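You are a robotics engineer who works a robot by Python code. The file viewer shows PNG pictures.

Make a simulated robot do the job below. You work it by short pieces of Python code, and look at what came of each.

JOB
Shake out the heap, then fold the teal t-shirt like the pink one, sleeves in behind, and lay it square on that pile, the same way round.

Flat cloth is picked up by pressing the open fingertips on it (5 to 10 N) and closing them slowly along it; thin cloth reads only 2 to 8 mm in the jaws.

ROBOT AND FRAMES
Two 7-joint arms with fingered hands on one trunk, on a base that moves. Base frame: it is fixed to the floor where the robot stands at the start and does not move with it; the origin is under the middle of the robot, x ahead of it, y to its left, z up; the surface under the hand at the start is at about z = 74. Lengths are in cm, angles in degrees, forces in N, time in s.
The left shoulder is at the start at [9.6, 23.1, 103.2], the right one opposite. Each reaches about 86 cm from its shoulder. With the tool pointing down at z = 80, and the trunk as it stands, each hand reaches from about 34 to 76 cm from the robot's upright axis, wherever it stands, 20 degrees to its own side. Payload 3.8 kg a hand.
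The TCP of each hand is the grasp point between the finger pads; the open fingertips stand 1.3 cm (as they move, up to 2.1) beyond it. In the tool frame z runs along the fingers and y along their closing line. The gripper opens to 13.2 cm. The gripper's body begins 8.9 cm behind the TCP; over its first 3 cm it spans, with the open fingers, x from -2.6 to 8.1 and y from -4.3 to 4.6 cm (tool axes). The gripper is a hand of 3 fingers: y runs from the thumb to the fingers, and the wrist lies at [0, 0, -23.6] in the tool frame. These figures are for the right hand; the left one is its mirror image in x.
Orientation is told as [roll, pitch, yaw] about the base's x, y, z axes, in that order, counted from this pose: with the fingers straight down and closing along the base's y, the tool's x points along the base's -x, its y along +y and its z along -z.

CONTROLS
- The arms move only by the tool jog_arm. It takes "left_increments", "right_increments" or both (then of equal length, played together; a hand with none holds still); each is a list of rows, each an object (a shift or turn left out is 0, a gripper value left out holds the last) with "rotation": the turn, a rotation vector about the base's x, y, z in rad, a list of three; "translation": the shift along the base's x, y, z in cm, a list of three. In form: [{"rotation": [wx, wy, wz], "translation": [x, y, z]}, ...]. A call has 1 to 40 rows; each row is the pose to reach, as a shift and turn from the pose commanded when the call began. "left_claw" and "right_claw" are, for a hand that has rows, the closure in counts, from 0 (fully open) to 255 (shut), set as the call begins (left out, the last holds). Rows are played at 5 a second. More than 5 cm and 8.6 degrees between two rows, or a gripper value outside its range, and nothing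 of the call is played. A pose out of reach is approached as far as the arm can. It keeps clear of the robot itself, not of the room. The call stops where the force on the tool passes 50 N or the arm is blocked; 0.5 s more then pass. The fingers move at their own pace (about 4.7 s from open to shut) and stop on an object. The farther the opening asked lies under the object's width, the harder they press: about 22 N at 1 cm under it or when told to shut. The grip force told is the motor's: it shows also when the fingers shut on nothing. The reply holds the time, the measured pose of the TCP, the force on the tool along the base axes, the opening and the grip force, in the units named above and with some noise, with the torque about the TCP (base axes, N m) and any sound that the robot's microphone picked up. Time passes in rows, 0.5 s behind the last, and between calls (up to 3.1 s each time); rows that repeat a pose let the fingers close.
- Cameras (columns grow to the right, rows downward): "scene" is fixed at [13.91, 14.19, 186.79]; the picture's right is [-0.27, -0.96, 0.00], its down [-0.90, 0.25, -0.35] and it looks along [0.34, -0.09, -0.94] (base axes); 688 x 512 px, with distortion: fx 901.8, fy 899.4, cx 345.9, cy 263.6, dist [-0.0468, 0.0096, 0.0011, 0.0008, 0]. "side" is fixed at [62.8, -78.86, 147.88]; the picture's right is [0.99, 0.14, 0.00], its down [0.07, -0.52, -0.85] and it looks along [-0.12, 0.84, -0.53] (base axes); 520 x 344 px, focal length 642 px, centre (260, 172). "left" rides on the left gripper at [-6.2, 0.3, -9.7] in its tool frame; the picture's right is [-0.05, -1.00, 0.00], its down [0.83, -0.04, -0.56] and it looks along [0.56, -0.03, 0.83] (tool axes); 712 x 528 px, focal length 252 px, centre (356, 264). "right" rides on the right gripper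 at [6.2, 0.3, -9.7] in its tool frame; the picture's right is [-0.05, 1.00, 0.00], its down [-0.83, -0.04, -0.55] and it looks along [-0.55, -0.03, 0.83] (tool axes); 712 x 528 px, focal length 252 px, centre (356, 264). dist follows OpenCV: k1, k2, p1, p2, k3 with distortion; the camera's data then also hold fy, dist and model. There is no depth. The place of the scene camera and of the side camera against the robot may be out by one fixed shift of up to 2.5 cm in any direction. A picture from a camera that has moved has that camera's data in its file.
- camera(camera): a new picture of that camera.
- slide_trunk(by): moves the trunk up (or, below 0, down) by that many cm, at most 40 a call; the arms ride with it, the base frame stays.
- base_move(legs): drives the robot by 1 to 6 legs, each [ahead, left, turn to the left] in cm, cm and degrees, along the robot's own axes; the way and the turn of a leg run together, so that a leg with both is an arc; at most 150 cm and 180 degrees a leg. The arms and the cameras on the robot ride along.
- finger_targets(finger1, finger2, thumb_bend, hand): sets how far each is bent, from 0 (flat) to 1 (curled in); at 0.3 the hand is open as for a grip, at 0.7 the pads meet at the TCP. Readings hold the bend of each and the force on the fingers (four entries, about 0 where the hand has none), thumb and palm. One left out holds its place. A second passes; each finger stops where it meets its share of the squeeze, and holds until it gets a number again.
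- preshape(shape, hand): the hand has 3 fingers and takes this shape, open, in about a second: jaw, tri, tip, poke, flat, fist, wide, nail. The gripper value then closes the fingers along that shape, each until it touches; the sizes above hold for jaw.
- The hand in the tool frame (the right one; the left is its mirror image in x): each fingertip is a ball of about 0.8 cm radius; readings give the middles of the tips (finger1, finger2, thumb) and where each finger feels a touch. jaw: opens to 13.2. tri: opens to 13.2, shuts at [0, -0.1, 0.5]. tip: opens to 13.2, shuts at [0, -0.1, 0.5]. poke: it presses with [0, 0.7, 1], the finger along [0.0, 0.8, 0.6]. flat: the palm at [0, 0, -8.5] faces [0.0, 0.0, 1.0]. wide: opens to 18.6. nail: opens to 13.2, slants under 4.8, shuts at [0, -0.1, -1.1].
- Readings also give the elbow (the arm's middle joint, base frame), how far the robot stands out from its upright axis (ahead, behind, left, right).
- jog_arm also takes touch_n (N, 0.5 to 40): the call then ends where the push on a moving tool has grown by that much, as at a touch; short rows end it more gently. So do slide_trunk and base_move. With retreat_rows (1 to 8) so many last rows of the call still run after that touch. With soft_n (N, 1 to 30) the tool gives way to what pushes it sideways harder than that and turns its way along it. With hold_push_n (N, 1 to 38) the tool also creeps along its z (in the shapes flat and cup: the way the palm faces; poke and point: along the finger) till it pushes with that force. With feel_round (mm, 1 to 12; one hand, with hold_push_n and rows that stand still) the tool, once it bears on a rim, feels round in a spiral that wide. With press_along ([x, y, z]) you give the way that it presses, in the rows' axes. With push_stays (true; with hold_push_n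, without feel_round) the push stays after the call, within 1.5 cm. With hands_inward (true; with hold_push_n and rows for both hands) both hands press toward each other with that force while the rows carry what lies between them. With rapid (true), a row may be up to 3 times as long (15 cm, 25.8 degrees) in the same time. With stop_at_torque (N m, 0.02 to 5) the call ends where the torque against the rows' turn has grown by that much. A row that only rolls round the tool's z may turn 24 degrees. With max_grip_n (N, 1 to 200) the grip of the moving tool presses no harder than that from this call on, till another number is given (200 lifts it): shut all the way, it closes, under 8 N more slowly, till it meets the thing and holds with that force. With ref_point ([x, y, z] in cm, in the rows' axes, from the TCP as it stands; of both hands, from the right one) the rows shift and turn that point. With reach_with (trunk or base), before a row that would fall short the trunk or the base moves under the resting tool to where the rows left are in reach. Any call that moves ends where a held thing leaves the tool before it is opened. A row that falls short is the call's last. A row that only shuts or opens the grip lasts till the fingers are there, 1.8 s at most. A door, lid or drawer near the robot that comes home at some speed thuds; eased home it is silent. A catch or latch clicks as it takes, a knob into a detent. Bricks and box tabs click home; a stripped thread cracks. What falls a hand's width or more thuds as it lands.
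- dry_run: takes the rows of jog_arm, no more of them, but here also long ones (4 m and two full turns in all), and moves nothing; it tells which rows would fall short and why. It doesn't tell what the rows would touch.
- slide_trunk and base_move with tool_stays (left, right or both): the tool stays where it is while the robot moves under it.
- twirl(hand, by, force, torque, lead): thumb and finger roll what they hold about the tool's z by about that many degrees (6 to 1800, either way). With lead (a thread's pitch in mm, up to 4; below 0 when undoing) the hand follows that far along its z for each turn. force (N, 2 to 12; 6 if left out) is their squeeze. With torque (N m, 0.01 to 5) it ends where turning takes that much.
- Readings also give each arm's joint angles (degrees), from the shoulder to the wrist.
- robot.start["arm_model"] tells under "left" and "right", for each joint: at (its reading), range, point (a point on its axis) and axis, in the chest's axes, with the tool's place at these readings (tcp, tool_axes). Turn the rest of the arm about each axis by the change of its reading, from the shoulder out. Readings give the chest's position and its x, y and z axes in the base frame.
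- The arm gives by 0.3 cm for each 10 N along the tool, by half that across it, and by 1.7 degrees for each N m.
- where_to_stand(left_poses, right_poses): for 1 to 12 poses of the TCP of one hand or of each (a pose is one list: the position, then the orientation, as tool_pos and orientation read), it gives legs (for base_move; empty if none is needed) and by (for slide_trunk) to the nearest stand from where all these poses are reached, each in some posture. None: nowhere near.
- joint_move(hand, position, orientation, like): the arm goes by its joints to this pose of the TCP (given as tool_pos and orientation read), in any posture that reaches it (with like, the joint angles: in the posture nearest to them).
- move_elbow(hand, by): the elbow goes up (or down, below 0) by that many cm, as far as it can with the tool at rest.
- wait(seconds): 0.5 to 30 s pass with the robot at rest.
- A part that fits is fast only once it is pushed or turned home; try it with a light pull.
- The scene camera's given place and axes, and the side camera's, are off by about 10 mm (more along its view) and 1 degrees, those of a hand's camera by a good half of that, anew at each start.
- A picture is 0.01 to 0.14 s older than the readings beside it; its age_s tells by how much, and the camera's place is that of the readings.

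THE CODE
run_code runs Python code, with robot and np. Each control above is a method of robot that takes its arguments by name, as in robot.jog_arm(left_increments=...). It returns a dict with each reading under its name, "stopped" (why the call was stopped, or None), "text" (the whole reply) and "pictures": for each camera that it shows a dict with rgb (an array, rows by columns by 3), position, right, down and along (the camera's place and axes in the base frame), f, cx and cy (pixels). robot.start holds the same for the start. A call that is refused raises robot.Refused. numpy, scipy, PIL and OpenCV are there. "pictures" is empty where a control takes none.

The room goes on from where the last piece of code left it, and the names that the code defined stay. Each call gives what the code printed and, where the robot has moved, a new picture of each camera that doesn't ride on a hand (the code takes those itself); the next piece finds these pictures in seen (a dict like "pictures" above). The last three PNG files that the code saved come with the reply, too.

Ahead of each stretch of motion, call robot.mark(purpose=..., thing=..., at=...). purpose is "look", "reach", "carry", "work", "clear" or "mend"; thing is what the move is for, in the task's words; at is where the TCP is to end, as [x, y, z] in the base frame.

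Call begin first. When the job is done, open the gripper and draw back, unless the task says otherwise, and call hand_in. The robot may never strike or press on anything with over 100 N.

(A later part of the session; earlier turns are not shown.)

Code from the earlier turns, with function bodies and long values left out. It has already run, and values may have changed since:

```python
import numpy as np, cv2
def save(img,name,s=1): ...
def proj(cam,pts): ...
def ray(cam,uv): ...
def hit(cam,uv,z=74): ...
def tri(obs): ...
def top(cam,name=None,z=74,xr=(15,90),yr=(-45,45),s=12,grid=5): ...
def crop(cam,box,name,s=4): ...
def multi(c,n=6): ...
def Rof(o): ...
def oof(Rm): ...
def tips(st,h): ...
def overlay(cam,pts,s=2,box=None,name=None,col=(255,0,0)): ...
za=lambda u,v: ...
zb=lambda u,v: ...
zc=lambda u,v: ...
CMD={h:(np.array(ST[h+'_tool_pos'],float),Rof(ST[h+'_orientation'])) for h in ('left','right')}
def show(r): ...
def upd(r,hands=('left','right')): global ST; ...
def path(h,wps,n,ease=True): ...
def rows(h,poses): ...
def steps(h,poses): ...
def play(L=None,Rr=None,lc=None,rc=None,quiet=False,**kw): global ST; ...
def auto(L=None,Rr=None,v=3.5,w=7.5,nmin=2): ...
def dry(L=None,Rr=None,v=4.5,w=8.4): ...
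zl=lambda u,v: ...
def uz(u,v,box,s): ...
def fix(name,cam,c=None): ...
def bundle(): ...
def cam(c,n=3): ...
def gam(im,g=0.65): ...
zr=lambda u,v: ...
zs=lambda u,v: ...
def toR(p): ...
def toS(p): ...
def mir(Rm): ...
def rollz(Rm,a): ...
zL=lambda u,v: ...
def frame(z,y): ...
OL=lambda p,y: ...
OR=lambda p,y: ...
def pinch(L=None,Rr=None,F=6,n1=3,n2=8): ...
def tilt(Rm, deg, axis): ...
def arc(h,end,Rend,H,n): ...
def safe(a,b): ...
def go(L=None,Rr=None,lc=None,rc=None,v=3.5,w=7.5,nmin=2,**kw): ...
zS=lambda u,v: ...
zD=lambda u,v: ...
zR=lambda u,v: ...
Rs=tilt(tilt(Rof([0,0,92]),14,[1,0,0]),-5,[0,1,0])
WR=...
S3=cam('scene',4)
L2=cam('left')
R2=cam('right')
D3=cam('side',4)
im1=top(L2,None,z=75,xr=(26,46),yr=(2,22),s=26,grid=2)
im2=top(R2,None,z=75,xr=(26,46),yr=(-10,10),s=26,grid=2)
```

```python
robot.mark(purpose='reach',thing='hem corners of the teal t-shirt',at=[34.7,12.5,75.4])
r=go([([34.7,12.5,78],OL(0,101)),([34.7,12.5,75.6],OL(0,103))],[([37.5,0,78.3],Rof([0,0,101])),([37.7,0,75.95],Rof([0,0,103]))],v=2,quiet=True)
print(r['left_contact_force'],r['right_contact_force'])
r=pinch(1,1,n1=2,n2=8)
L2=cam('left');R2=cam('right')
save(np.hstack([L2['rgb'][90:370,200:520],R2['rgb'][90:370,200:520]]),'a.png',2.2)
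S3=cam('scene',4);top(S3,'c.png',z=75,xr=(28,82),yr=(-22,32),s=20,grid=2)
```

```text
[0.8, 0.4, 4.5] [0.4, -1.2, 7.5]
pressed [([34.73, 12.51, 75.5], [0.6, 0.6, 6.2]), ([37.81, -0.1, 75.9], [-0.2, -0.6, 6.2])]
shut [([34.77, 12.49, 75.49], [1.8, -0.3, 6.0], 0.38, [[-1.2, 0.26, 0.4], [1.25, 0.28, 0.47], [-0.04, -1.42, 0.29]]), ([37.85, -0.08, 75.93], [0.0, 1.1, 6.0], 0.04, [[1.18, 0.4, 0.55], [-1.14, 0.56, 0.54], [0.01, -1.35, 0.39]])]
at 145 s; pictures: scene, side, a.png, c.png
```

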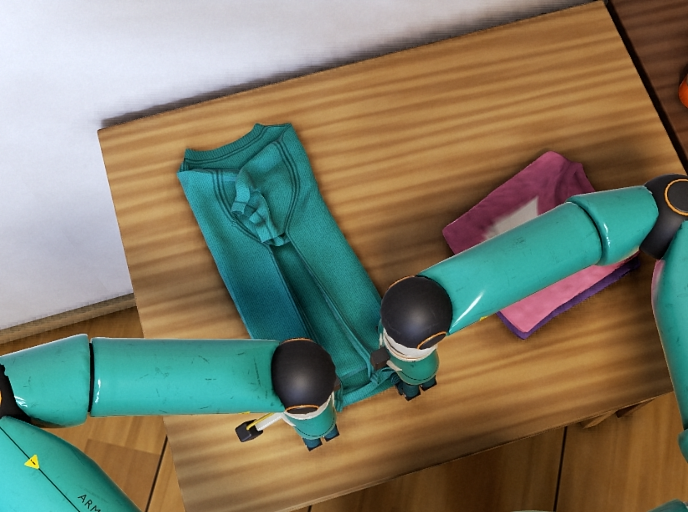

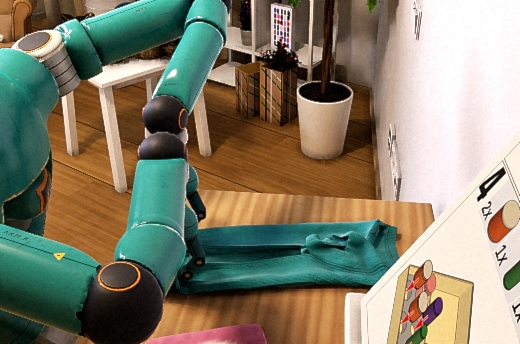

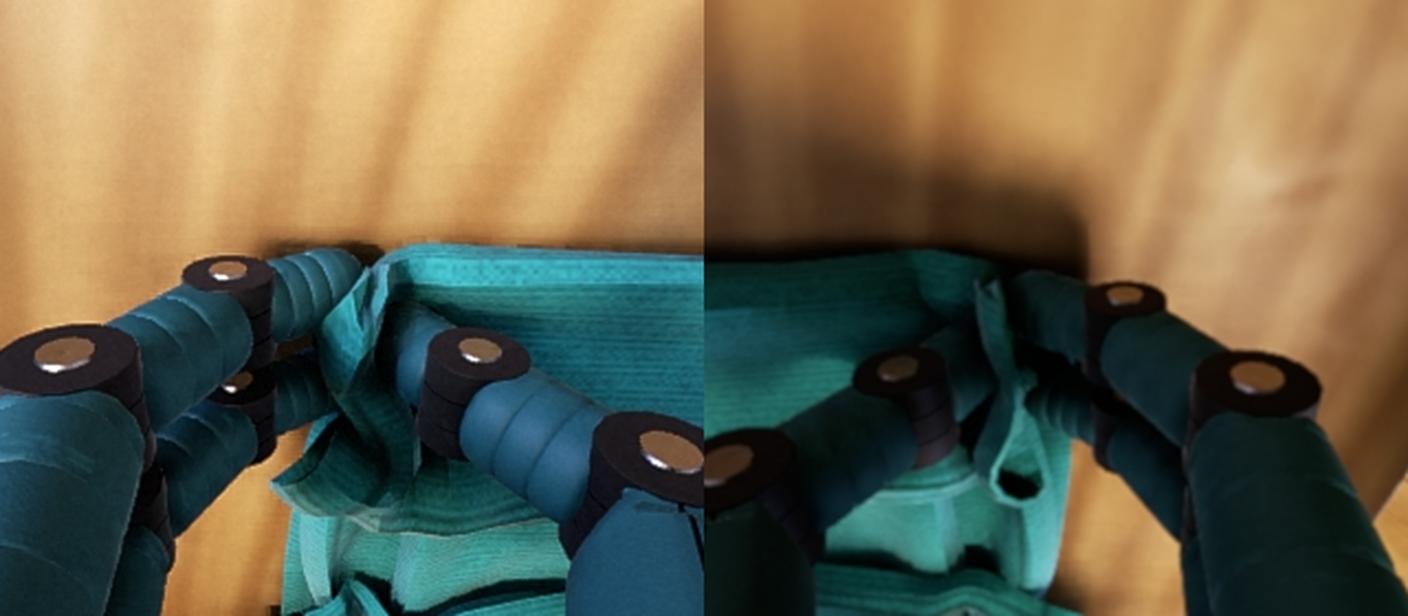

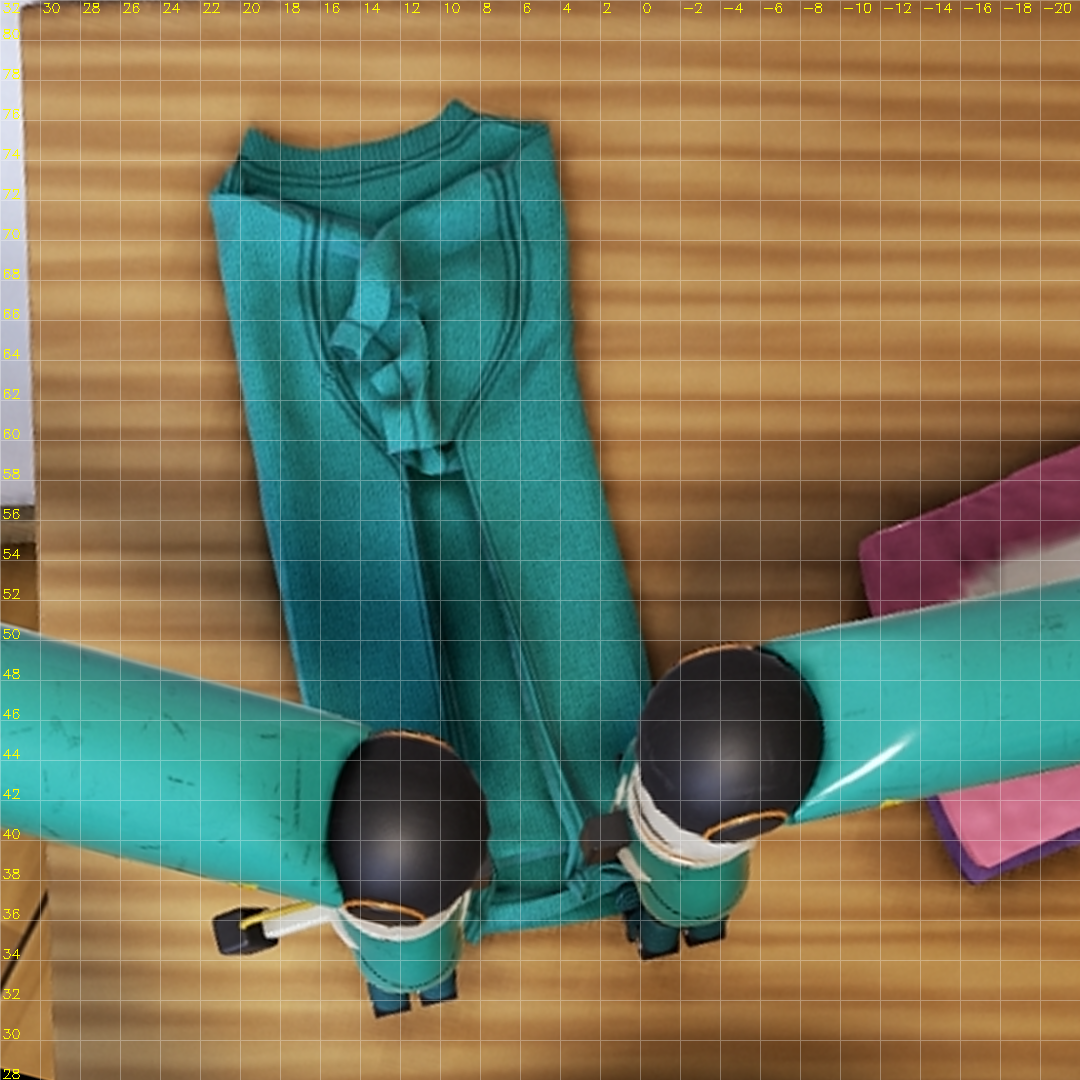

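```python
nv=np.array([-0.2,0.98,0])
RL=tilt(OL(0,101.5),-12,nv);RR=tilt(Rof([0,0,101.5]),-20,nv)
a=arc('left',[69.0,18.5,78.6],RL,14.5,22)
b=arc('right',[71.5,5.9,79.0],RR,14.5,22)
print(steps('left',a),steps('right',b))
if safe(a,b):
    robot.mark(purpose='work',thing='fold the hem half of the teal t-shirt up',at=[69,18.5,78.6])
    r=play(a[:19],b[:19])
    S3=cam('scene',4);L2=cam('left');R2=cam('right')
    top(S3,'c.png',z=75.5,xr=(38,86),yr=(-14,34),s=20,grid=2)
    save(L2['rgb'],'a.png',1.3);save(R2['rgb'],'b.png',1.3)
```

```text
(np.float64(2.5100246065693583), np.float64(0.6820527853246396)) (np.float64(2.470527959922775), np.float64(1.1652665726474107))
t=149.8 stopped=None
 left pos [67.41, 18.22, 84.31] ori [-10.4, -0.1, 101.9] F [0.3, -0.9, 0.0] w 0.34 gf 22.3
    j [129.8, 55.4, -94.3, 71.4, -81.1, 77.9, 55.1] ff [0.0, 0.0, 0.0, 0.0, 0.0, 0.0]
 right pos [69.87, 5.62, 84.63] ori [-18.2, 0.1, 101.3] F [-0.2, 0.9, 0.2] w 0.02 gf 22.2
    j [125.7, 21.0, -72.5, 44.7, -101.3, 80.9, 40.1] ff [0.0, 0.0, 0.0, 0.0, 0.0, 0.0]
 chest [5.27, -0.02, 101.54] base [-0.21, 0.04, -0.0]
at 150 s; pictures: scene, side, c.png, a.png, b.png
```

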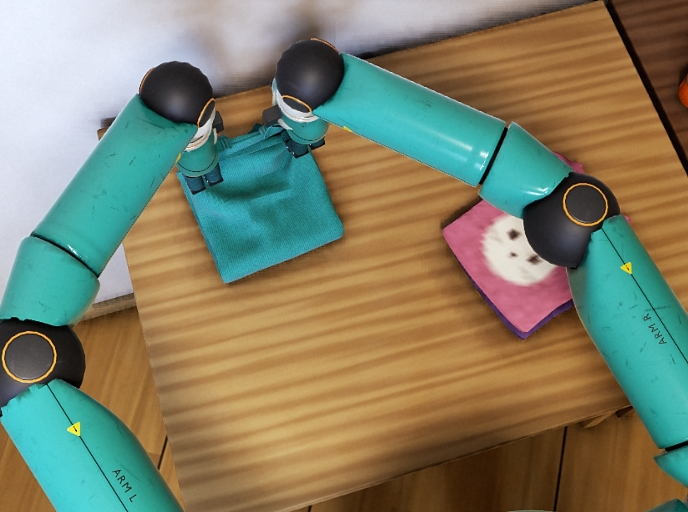

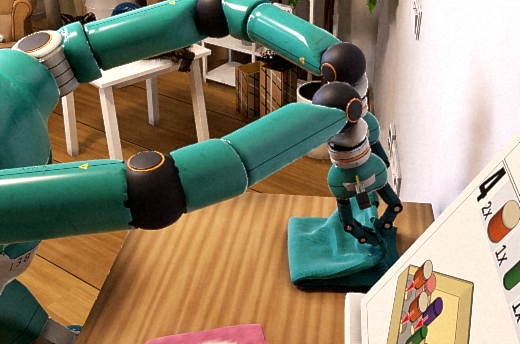

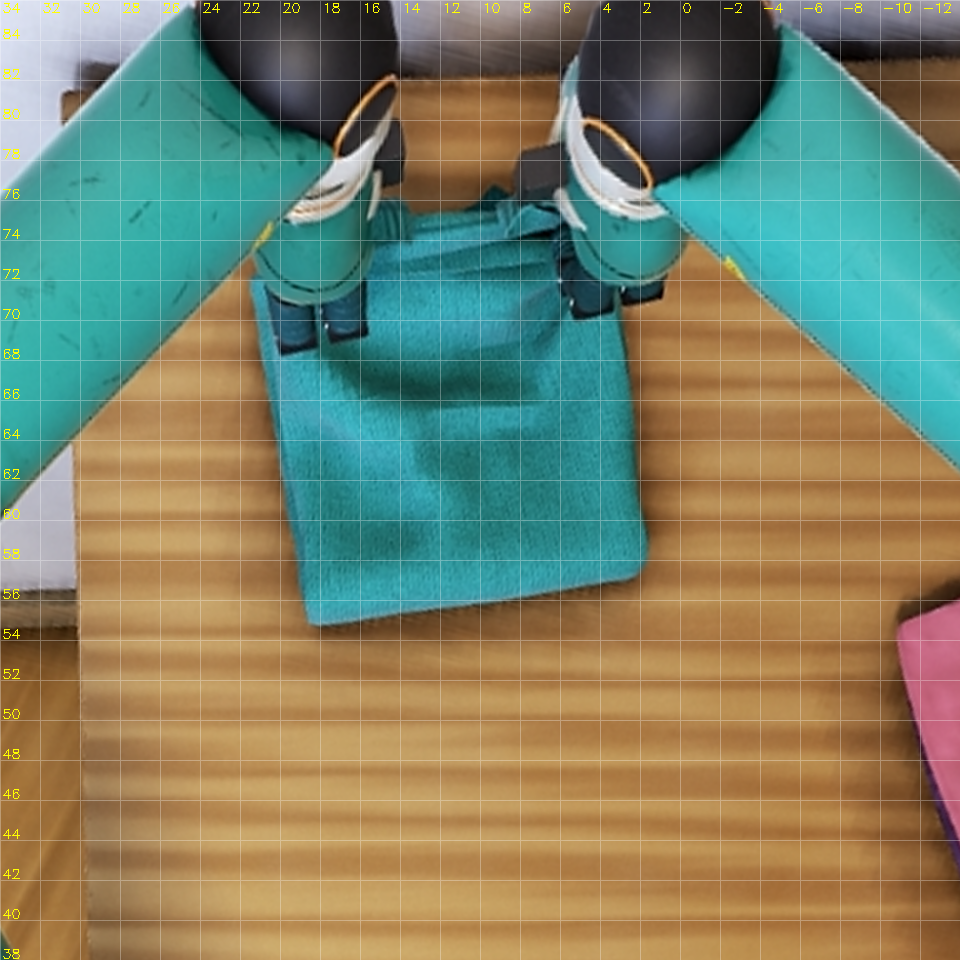

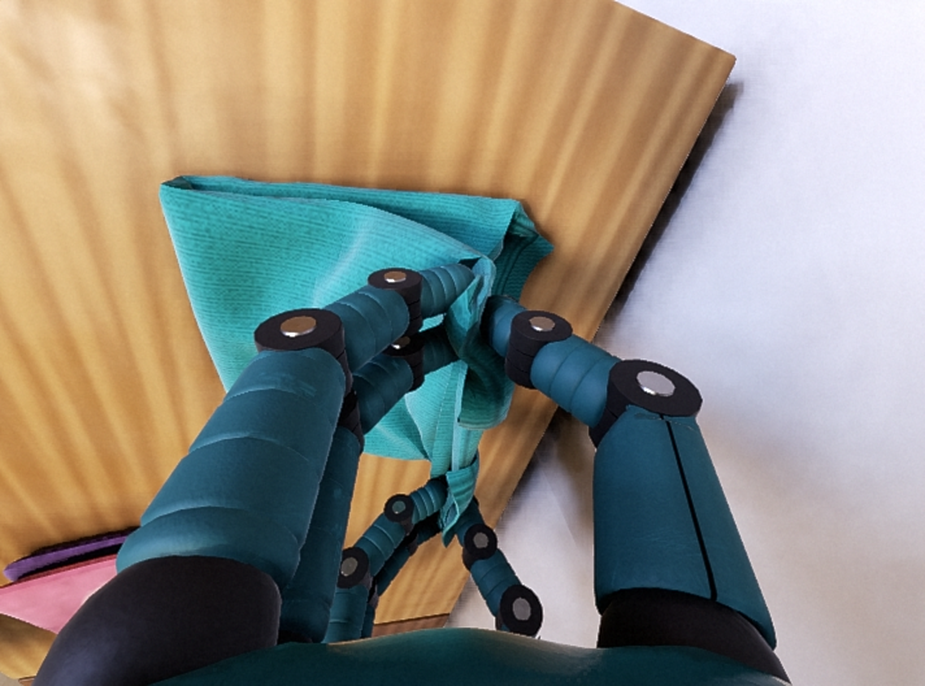

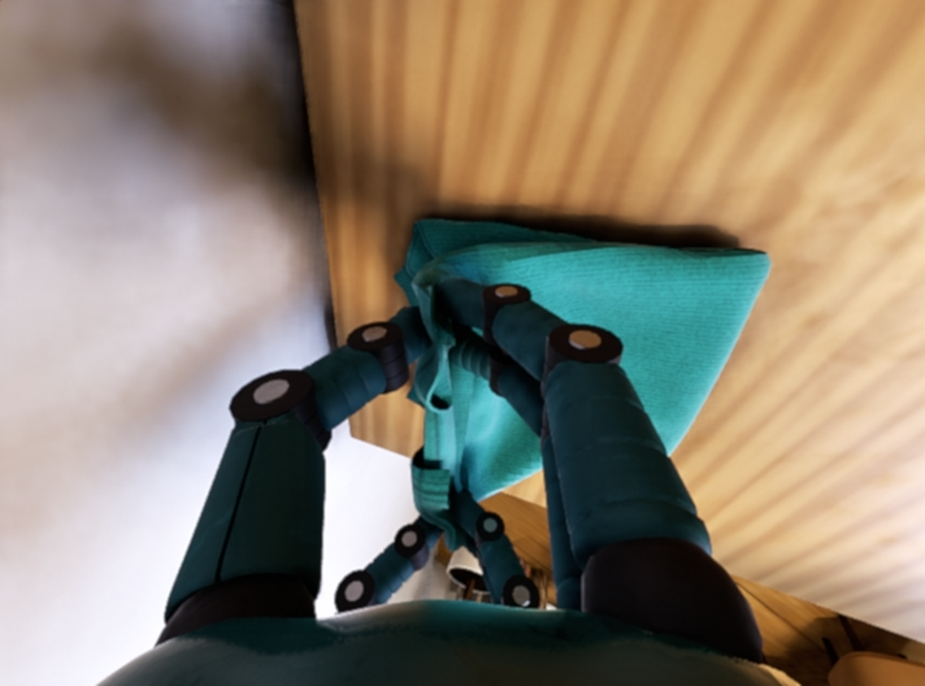

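```python
th=np.radians(9.3);u=np.array([np.cos(th),np.sin(th),0]);nv=np.array([-np.sin(th),np.cos(th),0])
C0=np.array([73.9,13.0,0])
def hp(d,h,side): 
    p=C0-d*u+side*6.4*nv; p[2]=75.5+h+(0.3 if side<0 else 0); return p
def leans(d): 
    k=np.clip((22-d)/18.,0,1)
    return tilt(OL(0,99.5),-(4+8*k),nv),tilt(Rof([0,0,99.5]),-(8+12*k),nv)
def mk(lst):
    return [(hp(d,h,1),leans(d)[0]) for d,h in lst],[(hp(d,h,-1),leans(d)[1]) for d,h in lst]
WL,WR=mk([(11,13.5),(17,17.3),(22.5,15.5)])
robot.mark(purpose='mend',thing='unroll the half fold of the teal t-shirt',at=list(WL[-1][0]))
r=go(WL,WR,v=2.2)
S3=cam('scene',4);L2=cam('left');D3=cam('side')
top(S3,'c.png',z=75.3,xr=(38,86),yr=(-14,34),s=20,grid=2)
save(L2['rgb'],'a.png',1.3);save(gam(D3['rgb'][130:330,210:410],.7),'b.png',4.5)
```

```text
t=153.1 stopped=None
 left pos [50.59, 15.67, 90.86] ori [-3.6, 0.1, 99.6] F [0.4, -0.7, 0.1] w 0.34 gf 22.0
    j [140.4, 70.2, -91.7, 107.0, -71.2, 85.7, 74.4] ff [0.0, 0.0, 0.0, 0.0, 0.1, 0.0]
 right pos [52.63, 3.03, 91.07] ori [-7.7, 0.4, 99.2] F [0.1, 0.3, 0.4] w 0.02 gf 21.7
    j [127.6, 37.2, -66.4, 87.9, -88.5, 99.3, 69.9] ff [0.0, 0.0, 0.0, 0.1, 0.1, 0.0]
 chest [5.29, -0.0, 101.51] base [-0.21, 0.04, -0.0]
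at 153 s; pictures: scene, side, c.png, a.png, b.png
```

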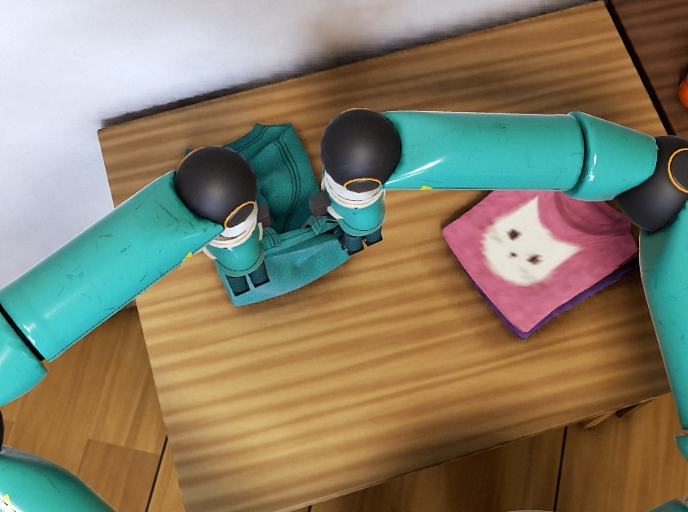

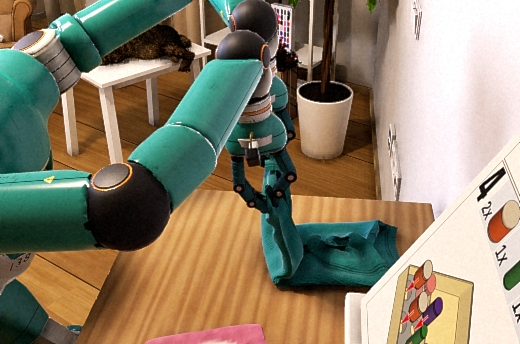

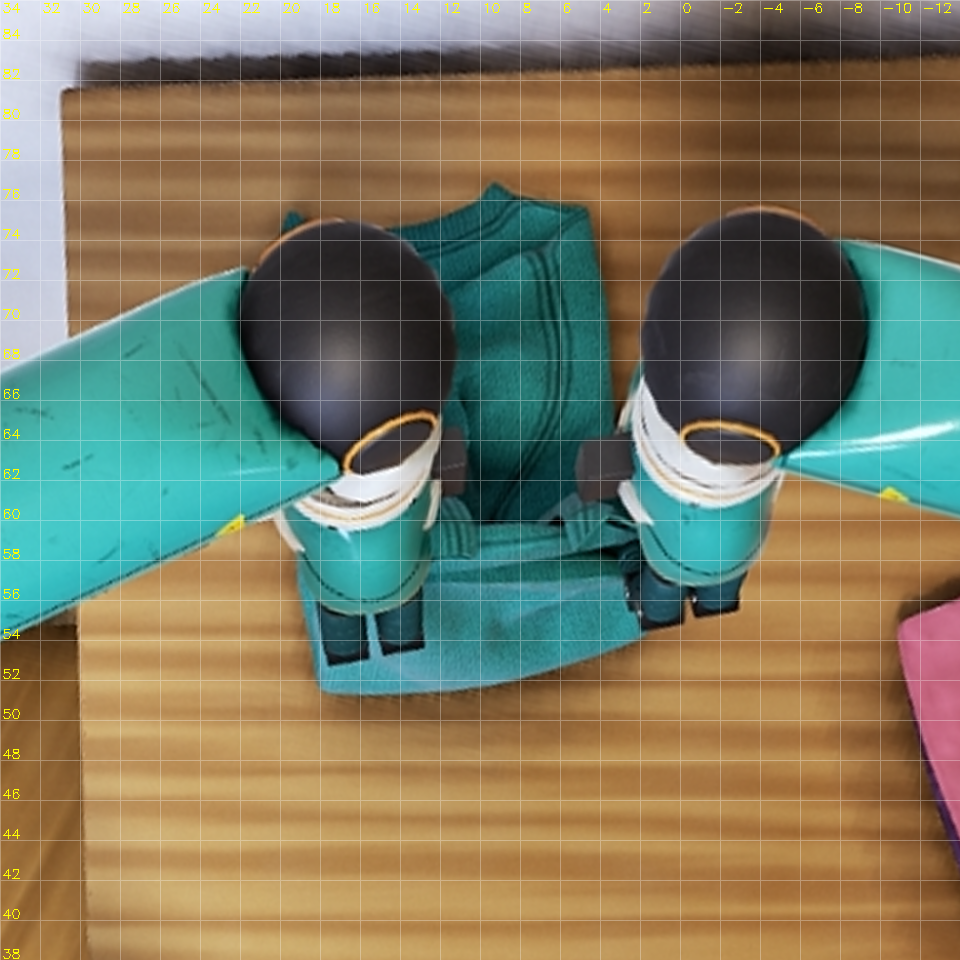

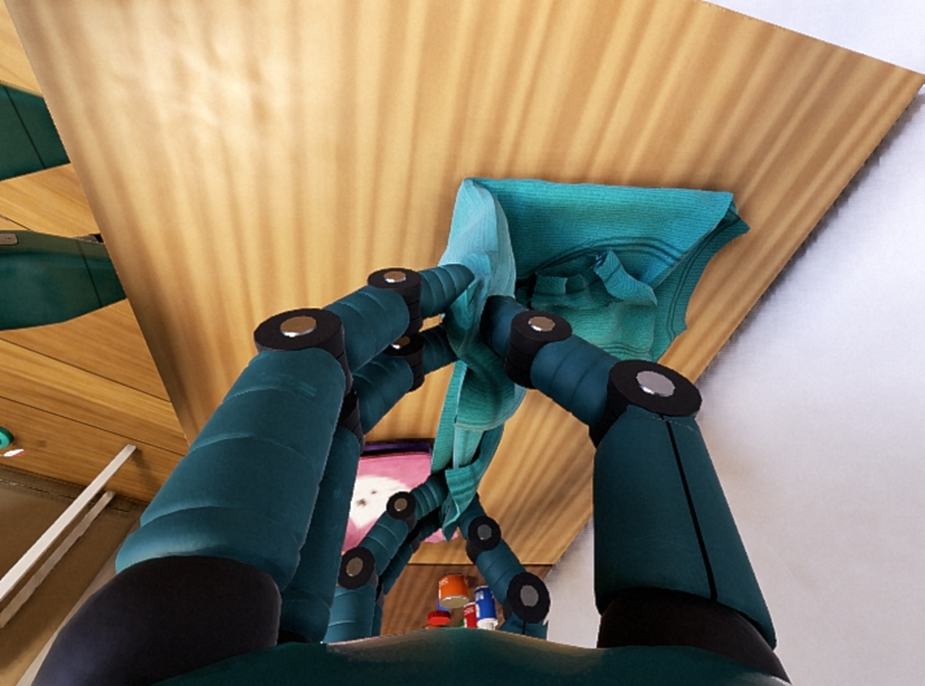

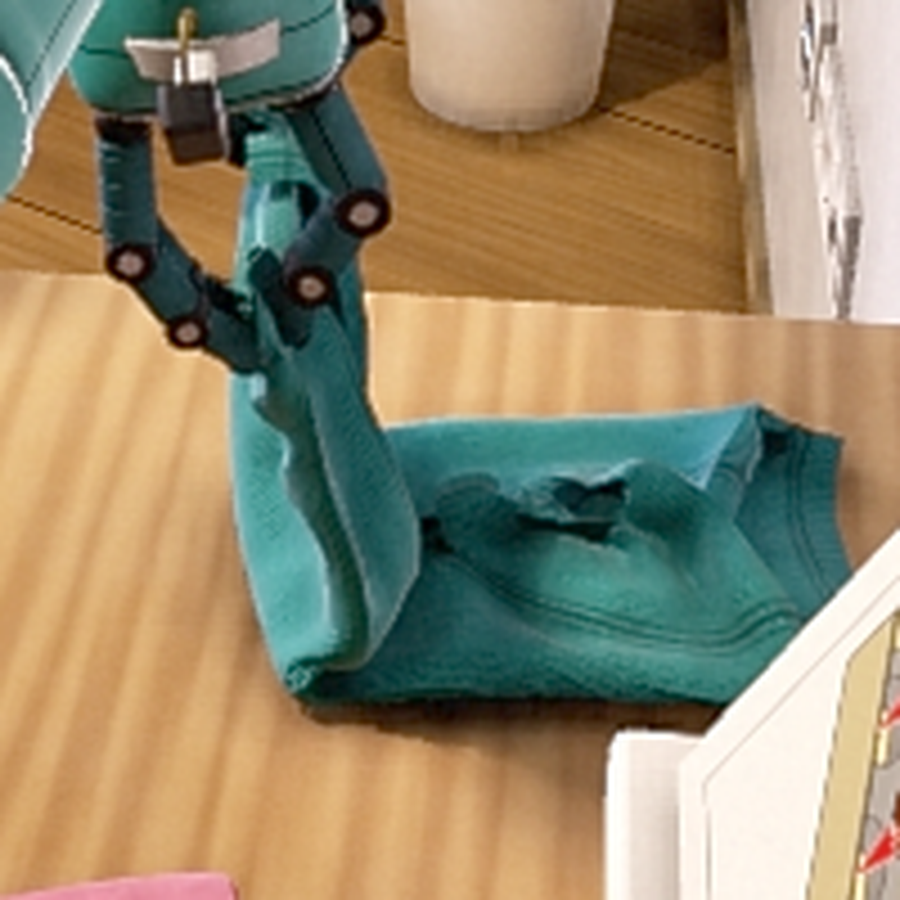

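```python
WL,WR=mk([(17,14.6),(11,10),(6,5.4)])
robot.mark(purpose='work',thing='fold the hem half of the teal t-shirt up',at=list(hp(3.6,3,1)))
r=go(WL,WR,v=2.0)
S3=cam('scene',4);L2=cam('left');D3=cam('side');R2=cam('right')
top(S3,'c.png',z=75.8,xr=(38,86),yr=(-14,34),s=20,grid=2)
save(np.hstack([L2['rgb'][60:460,80:580],R2['rgb'][60:460,180:680]]),'a.png',1.5);save(gam(D3['rgb'][130:330,210:410],.7),'b.png',4.5)
```

```text
t=156.3 stopped=None
 left pos [66.91, 18.38, 80.7] ori [-10.8, 0.1, 99.6] F [0.3, -0.9, -0.2] w 0.34 gf 22.2
    j [126.8, 56.2, -95.4, 74.7, -83.1, 73.3, 55.1] ff [0.1, 0.0, 0.0, 0.0, 0.0, 0.1]
 right pos [68.91, 5.73, 80.94] ori [-18.3, 0.6, 99.3] F [-0.1, 0.9, 0.4] w 0.02 gf 21.7
    j [122.2, 21.7, -73.9, 50.0, -104.2, 79.2, 46.3] ff [0.0, 0.1, 0.1, 0.1, 0.0, 0.0]
 chest [5.28, -0.01, 101.58] base [-0.21, 0.04, -0.0]
at 156 s; pictures: scene, side, c.png, a.png, b.png
```

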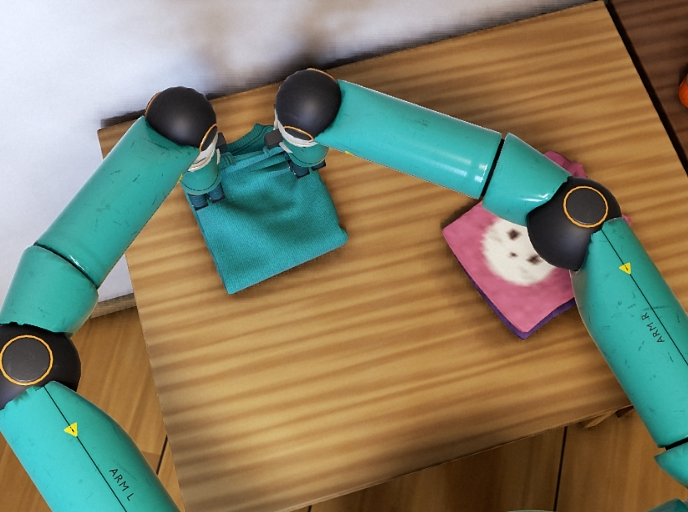

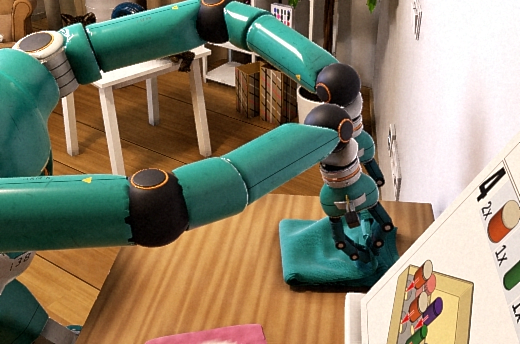

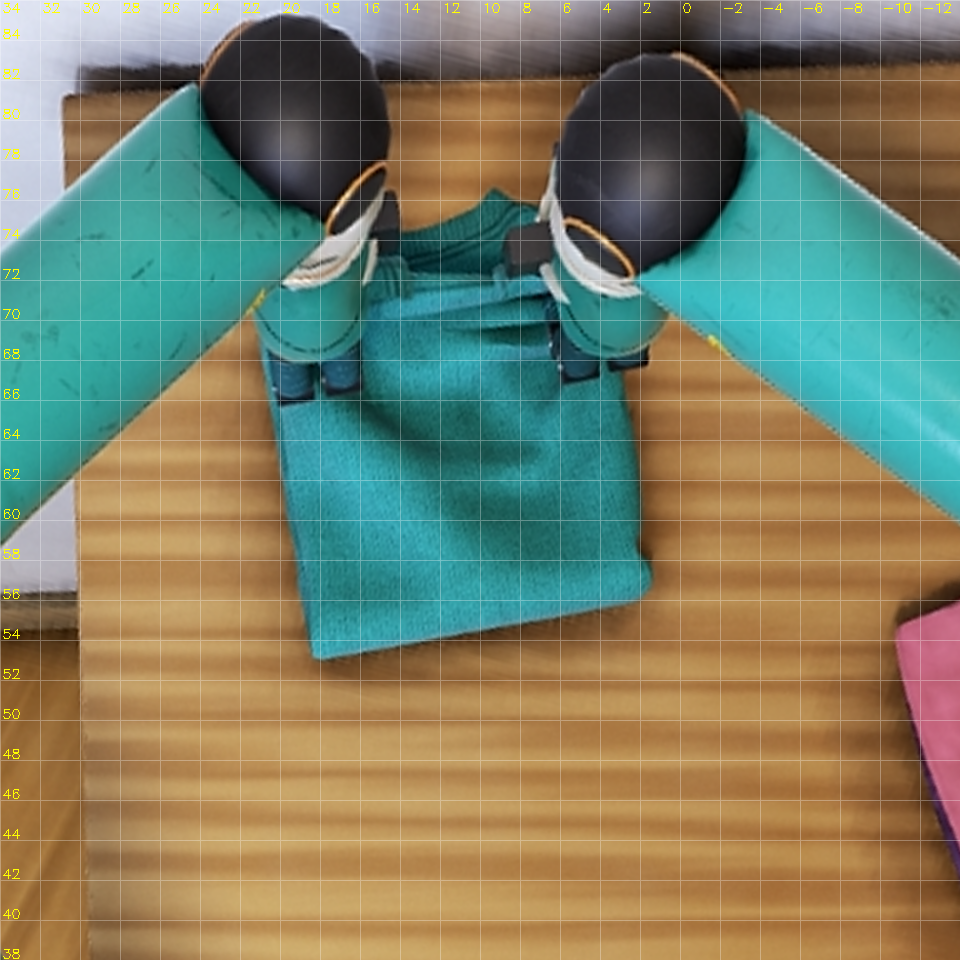

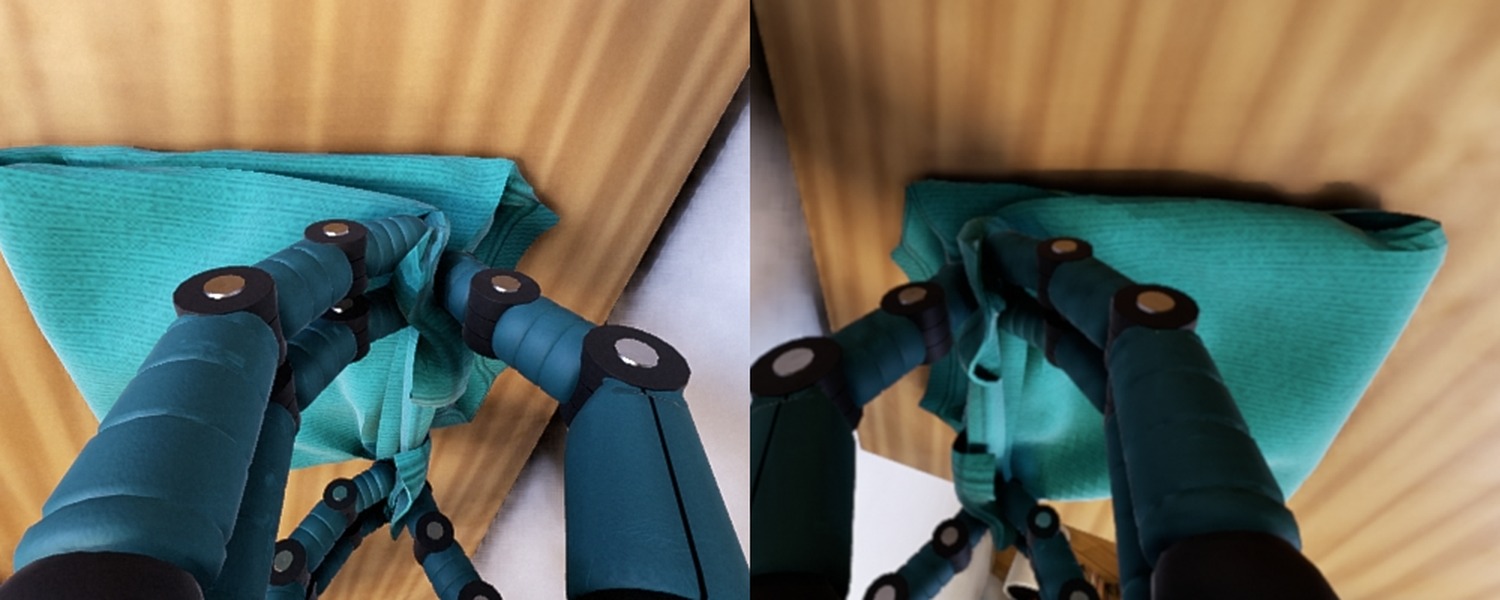

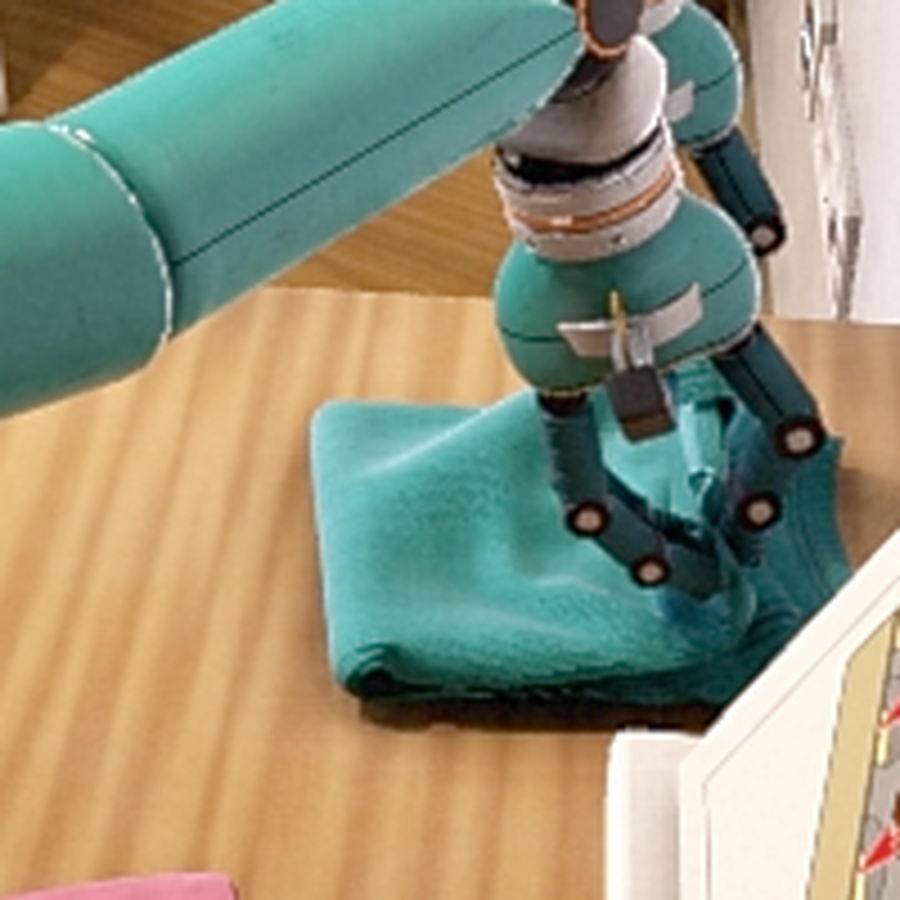

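```python
WL,WR=mk([(2.9,2.7)])
r=go(WL,WR,v=1.5,quiet=True);print(r['left_contact_force'],r['right_contact_force'])
robot.mark(purpose='clear',thing='hem of the teal t-shirt',at=list(hp(0.5,7,1)))
r=play([CMD['left']]*3,[CMD['right']]*3,lc=200,rc=200,quiet=True)
La,Ra_=tilt(OL(0,99.5),-17,nv),tilt(Rof([0,0,99.5]),-28,nv)
WL=[(hp(0.2,2.9,1),La),(hp(-0.3,7.5,1),La),(hp(10,9,1),tilt(OL(0,100),-7,nv)),(hp(18.5,6.5,1),OL(0,100))]
WR=[(hp(0.2,3.2,-1),Ra_),(hp(-0.3,7.5,-1),Ra_),(hp(10,9,-1),tilt(Rof([0,0,100]),-12,nv)),(hp(18.5,6.5,-1),Rof([0,0,100]))]
a,b=auto(WL,WR,v=2.2)
if safe(a,b):
    robot.mark(purpose='reach',thing='folded edge of the teal t-shirt',at=list(WL[-1][0]))
    r=play(a,b)
    S3=cam('scene',4);L2=cam('left');D3=cam('side');R2=cam('right')
    top(S3,'c.png',z=76.2,xr=(38,86),yr=(-14,34),s=20,grid=2)
    save(np.hstack([L2['rgb'][60:460,200:700],R2['rgb'][60:460,10:510]]),'a.png',1.5);save(gam(D3['rgb'][130:330,230:430],.7),'b.png',4.5)
```

```text
[0.1, -0.8, 0.0] [-0.5, 0.7, 0.3]
t=164.0 stopped=None
 left pos [54.55, 16.41, 81.8] ori [0.1, 0.2, 100.0] F [0.6, -0.1, 0.2] w 2.98 gf 0.0
    j [129.1, 65.2, -93.7, 97.9, -76.0, 79.2, 68.1] ff [0.0, 0.1, 0.1, 0.1, 0.0, 0.1]
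 right pos [56.59, 3.67, 82.08] ori [0.2, 0.5, 99.9] F [0.0, 0.2, 0.2] w 2.94 gf 0.1
    j [120.6, 29.5, -69.9, 70.2, -90.9, 95.9, 57.1] ff [0.0, 0.0, 0.0, 0.0, 0.1, 0.0]
 chest [5.28, -0.0, 101.56] base [-0.21, 0.04, -0.0]
at 164 s; pictures: scene, side, c.png, a.png, b.png
```

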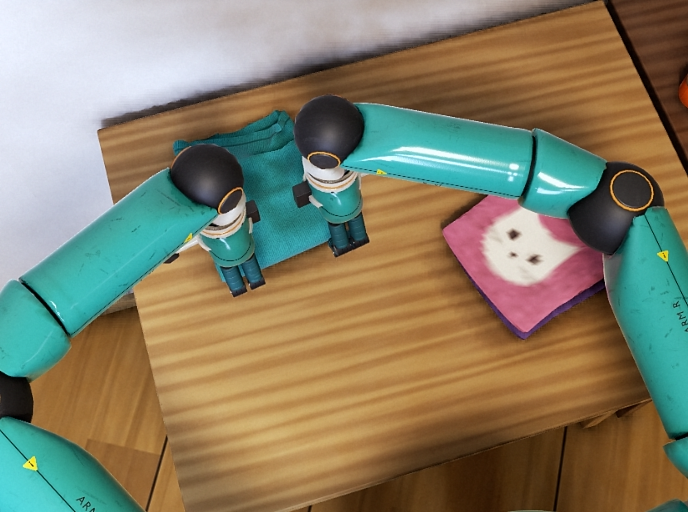

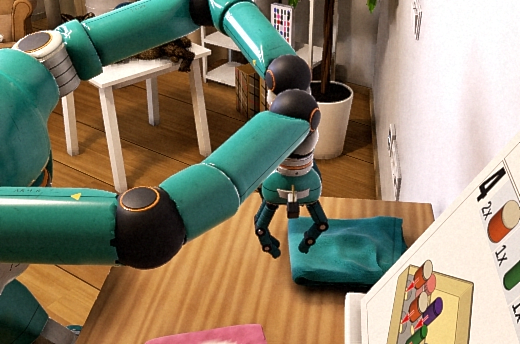

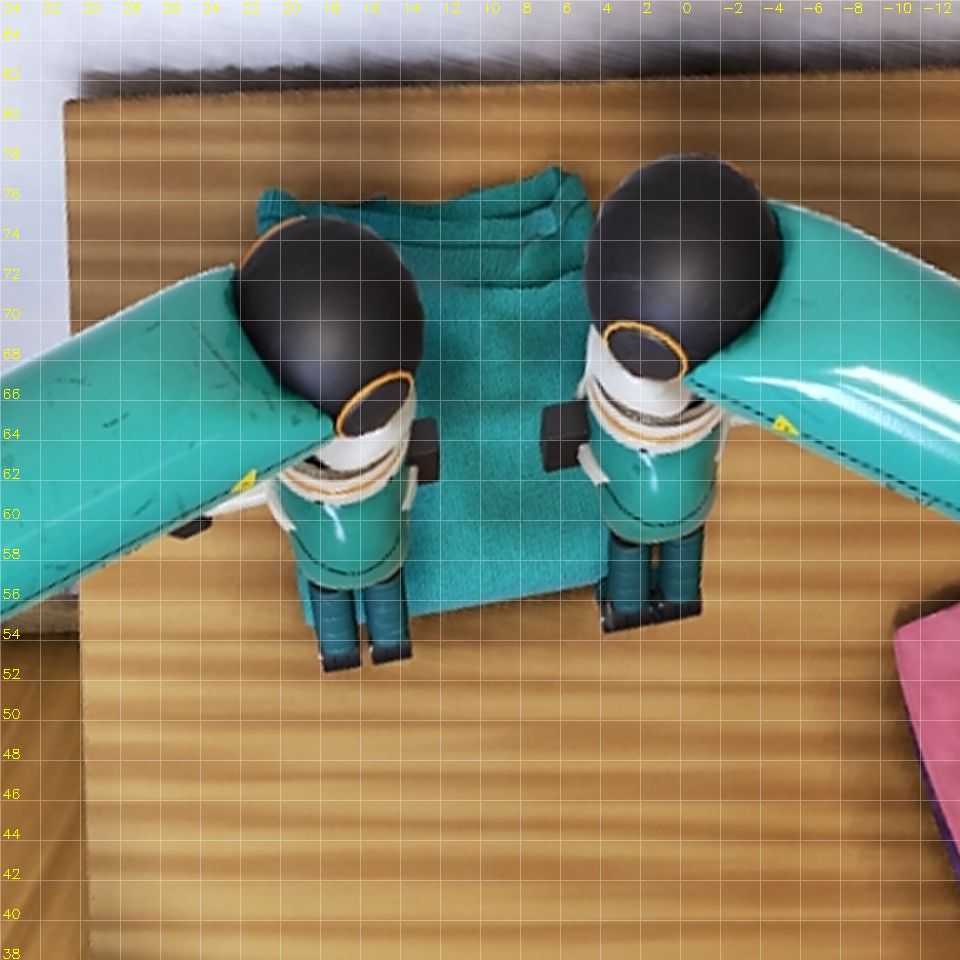

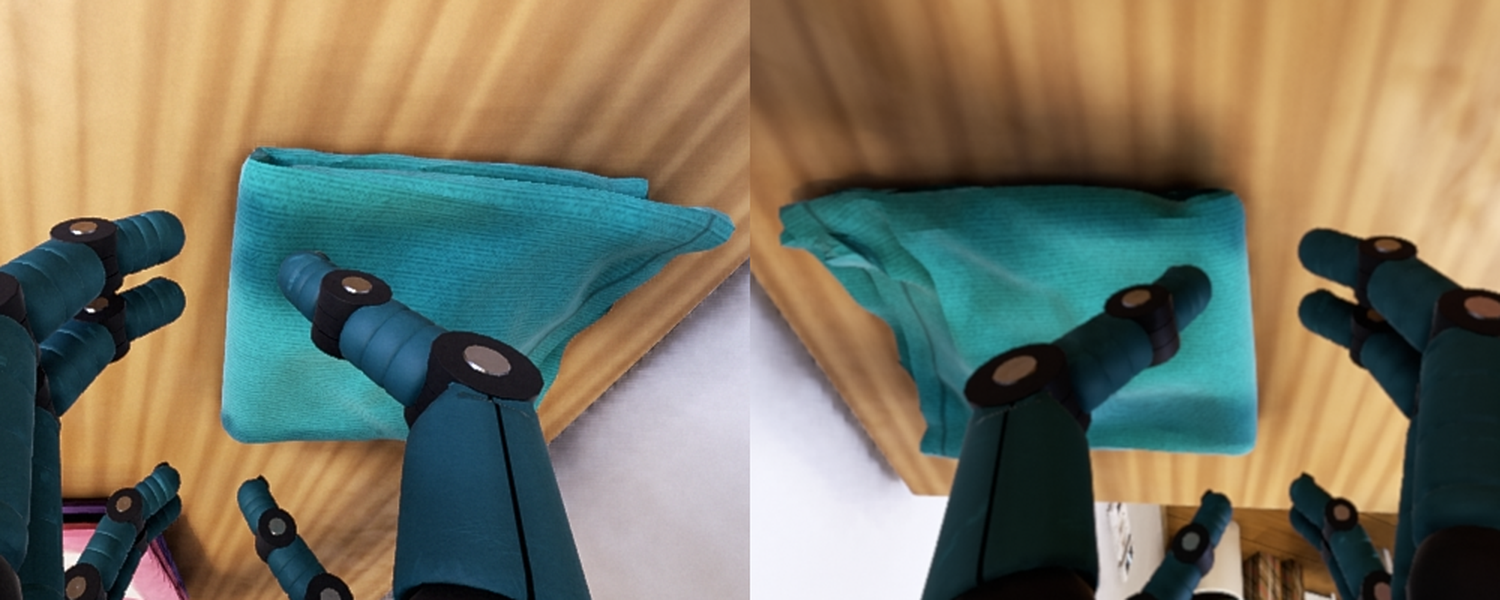

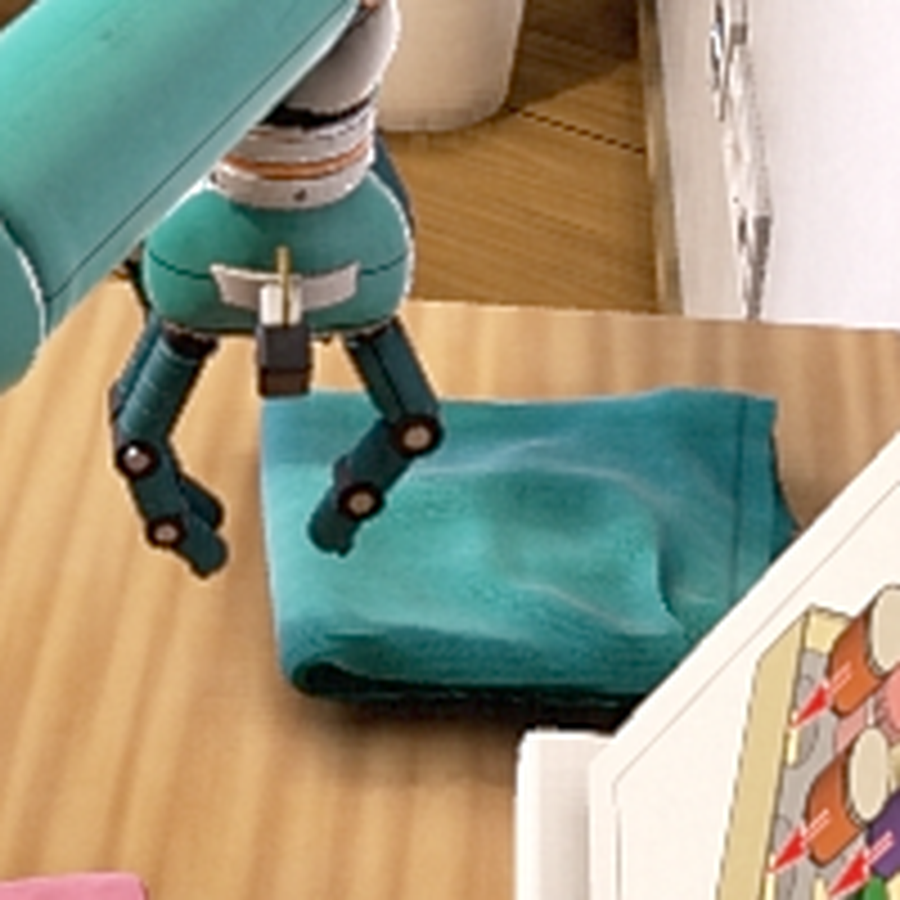

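```python
L2=cam('left',8);R2=cam('right',8);S3=cam('scene',8);D3=cam('side',8)
save(gam(L2['rgb'][130:380,330:712],.8),'a.png',3.6)
save(gam(R2['rgb'][150:390,0:380],.7),'b.png',3.6)
save(gam(S3['rgb'][95:190,160:320],.7),'c.png',8)
zL=lambda u,v:uz(u+300,v+90,(0,0),1.5)
for n,uv,z in [('fold',(250,150),75.5),('shoulder',(647,180),76),('hem',(733,225),76.7)]: print(n,hit(L2,zL(*uv),z))
```

```text
fold [54.93403816 19.03564709 75.5       ]
shoulder [71.35521359 21.71234236 76.        ]
hem [75.74855185 20.97404581 76.7       ]
at 164 s; pictures: a.png, b.png, c.png
```

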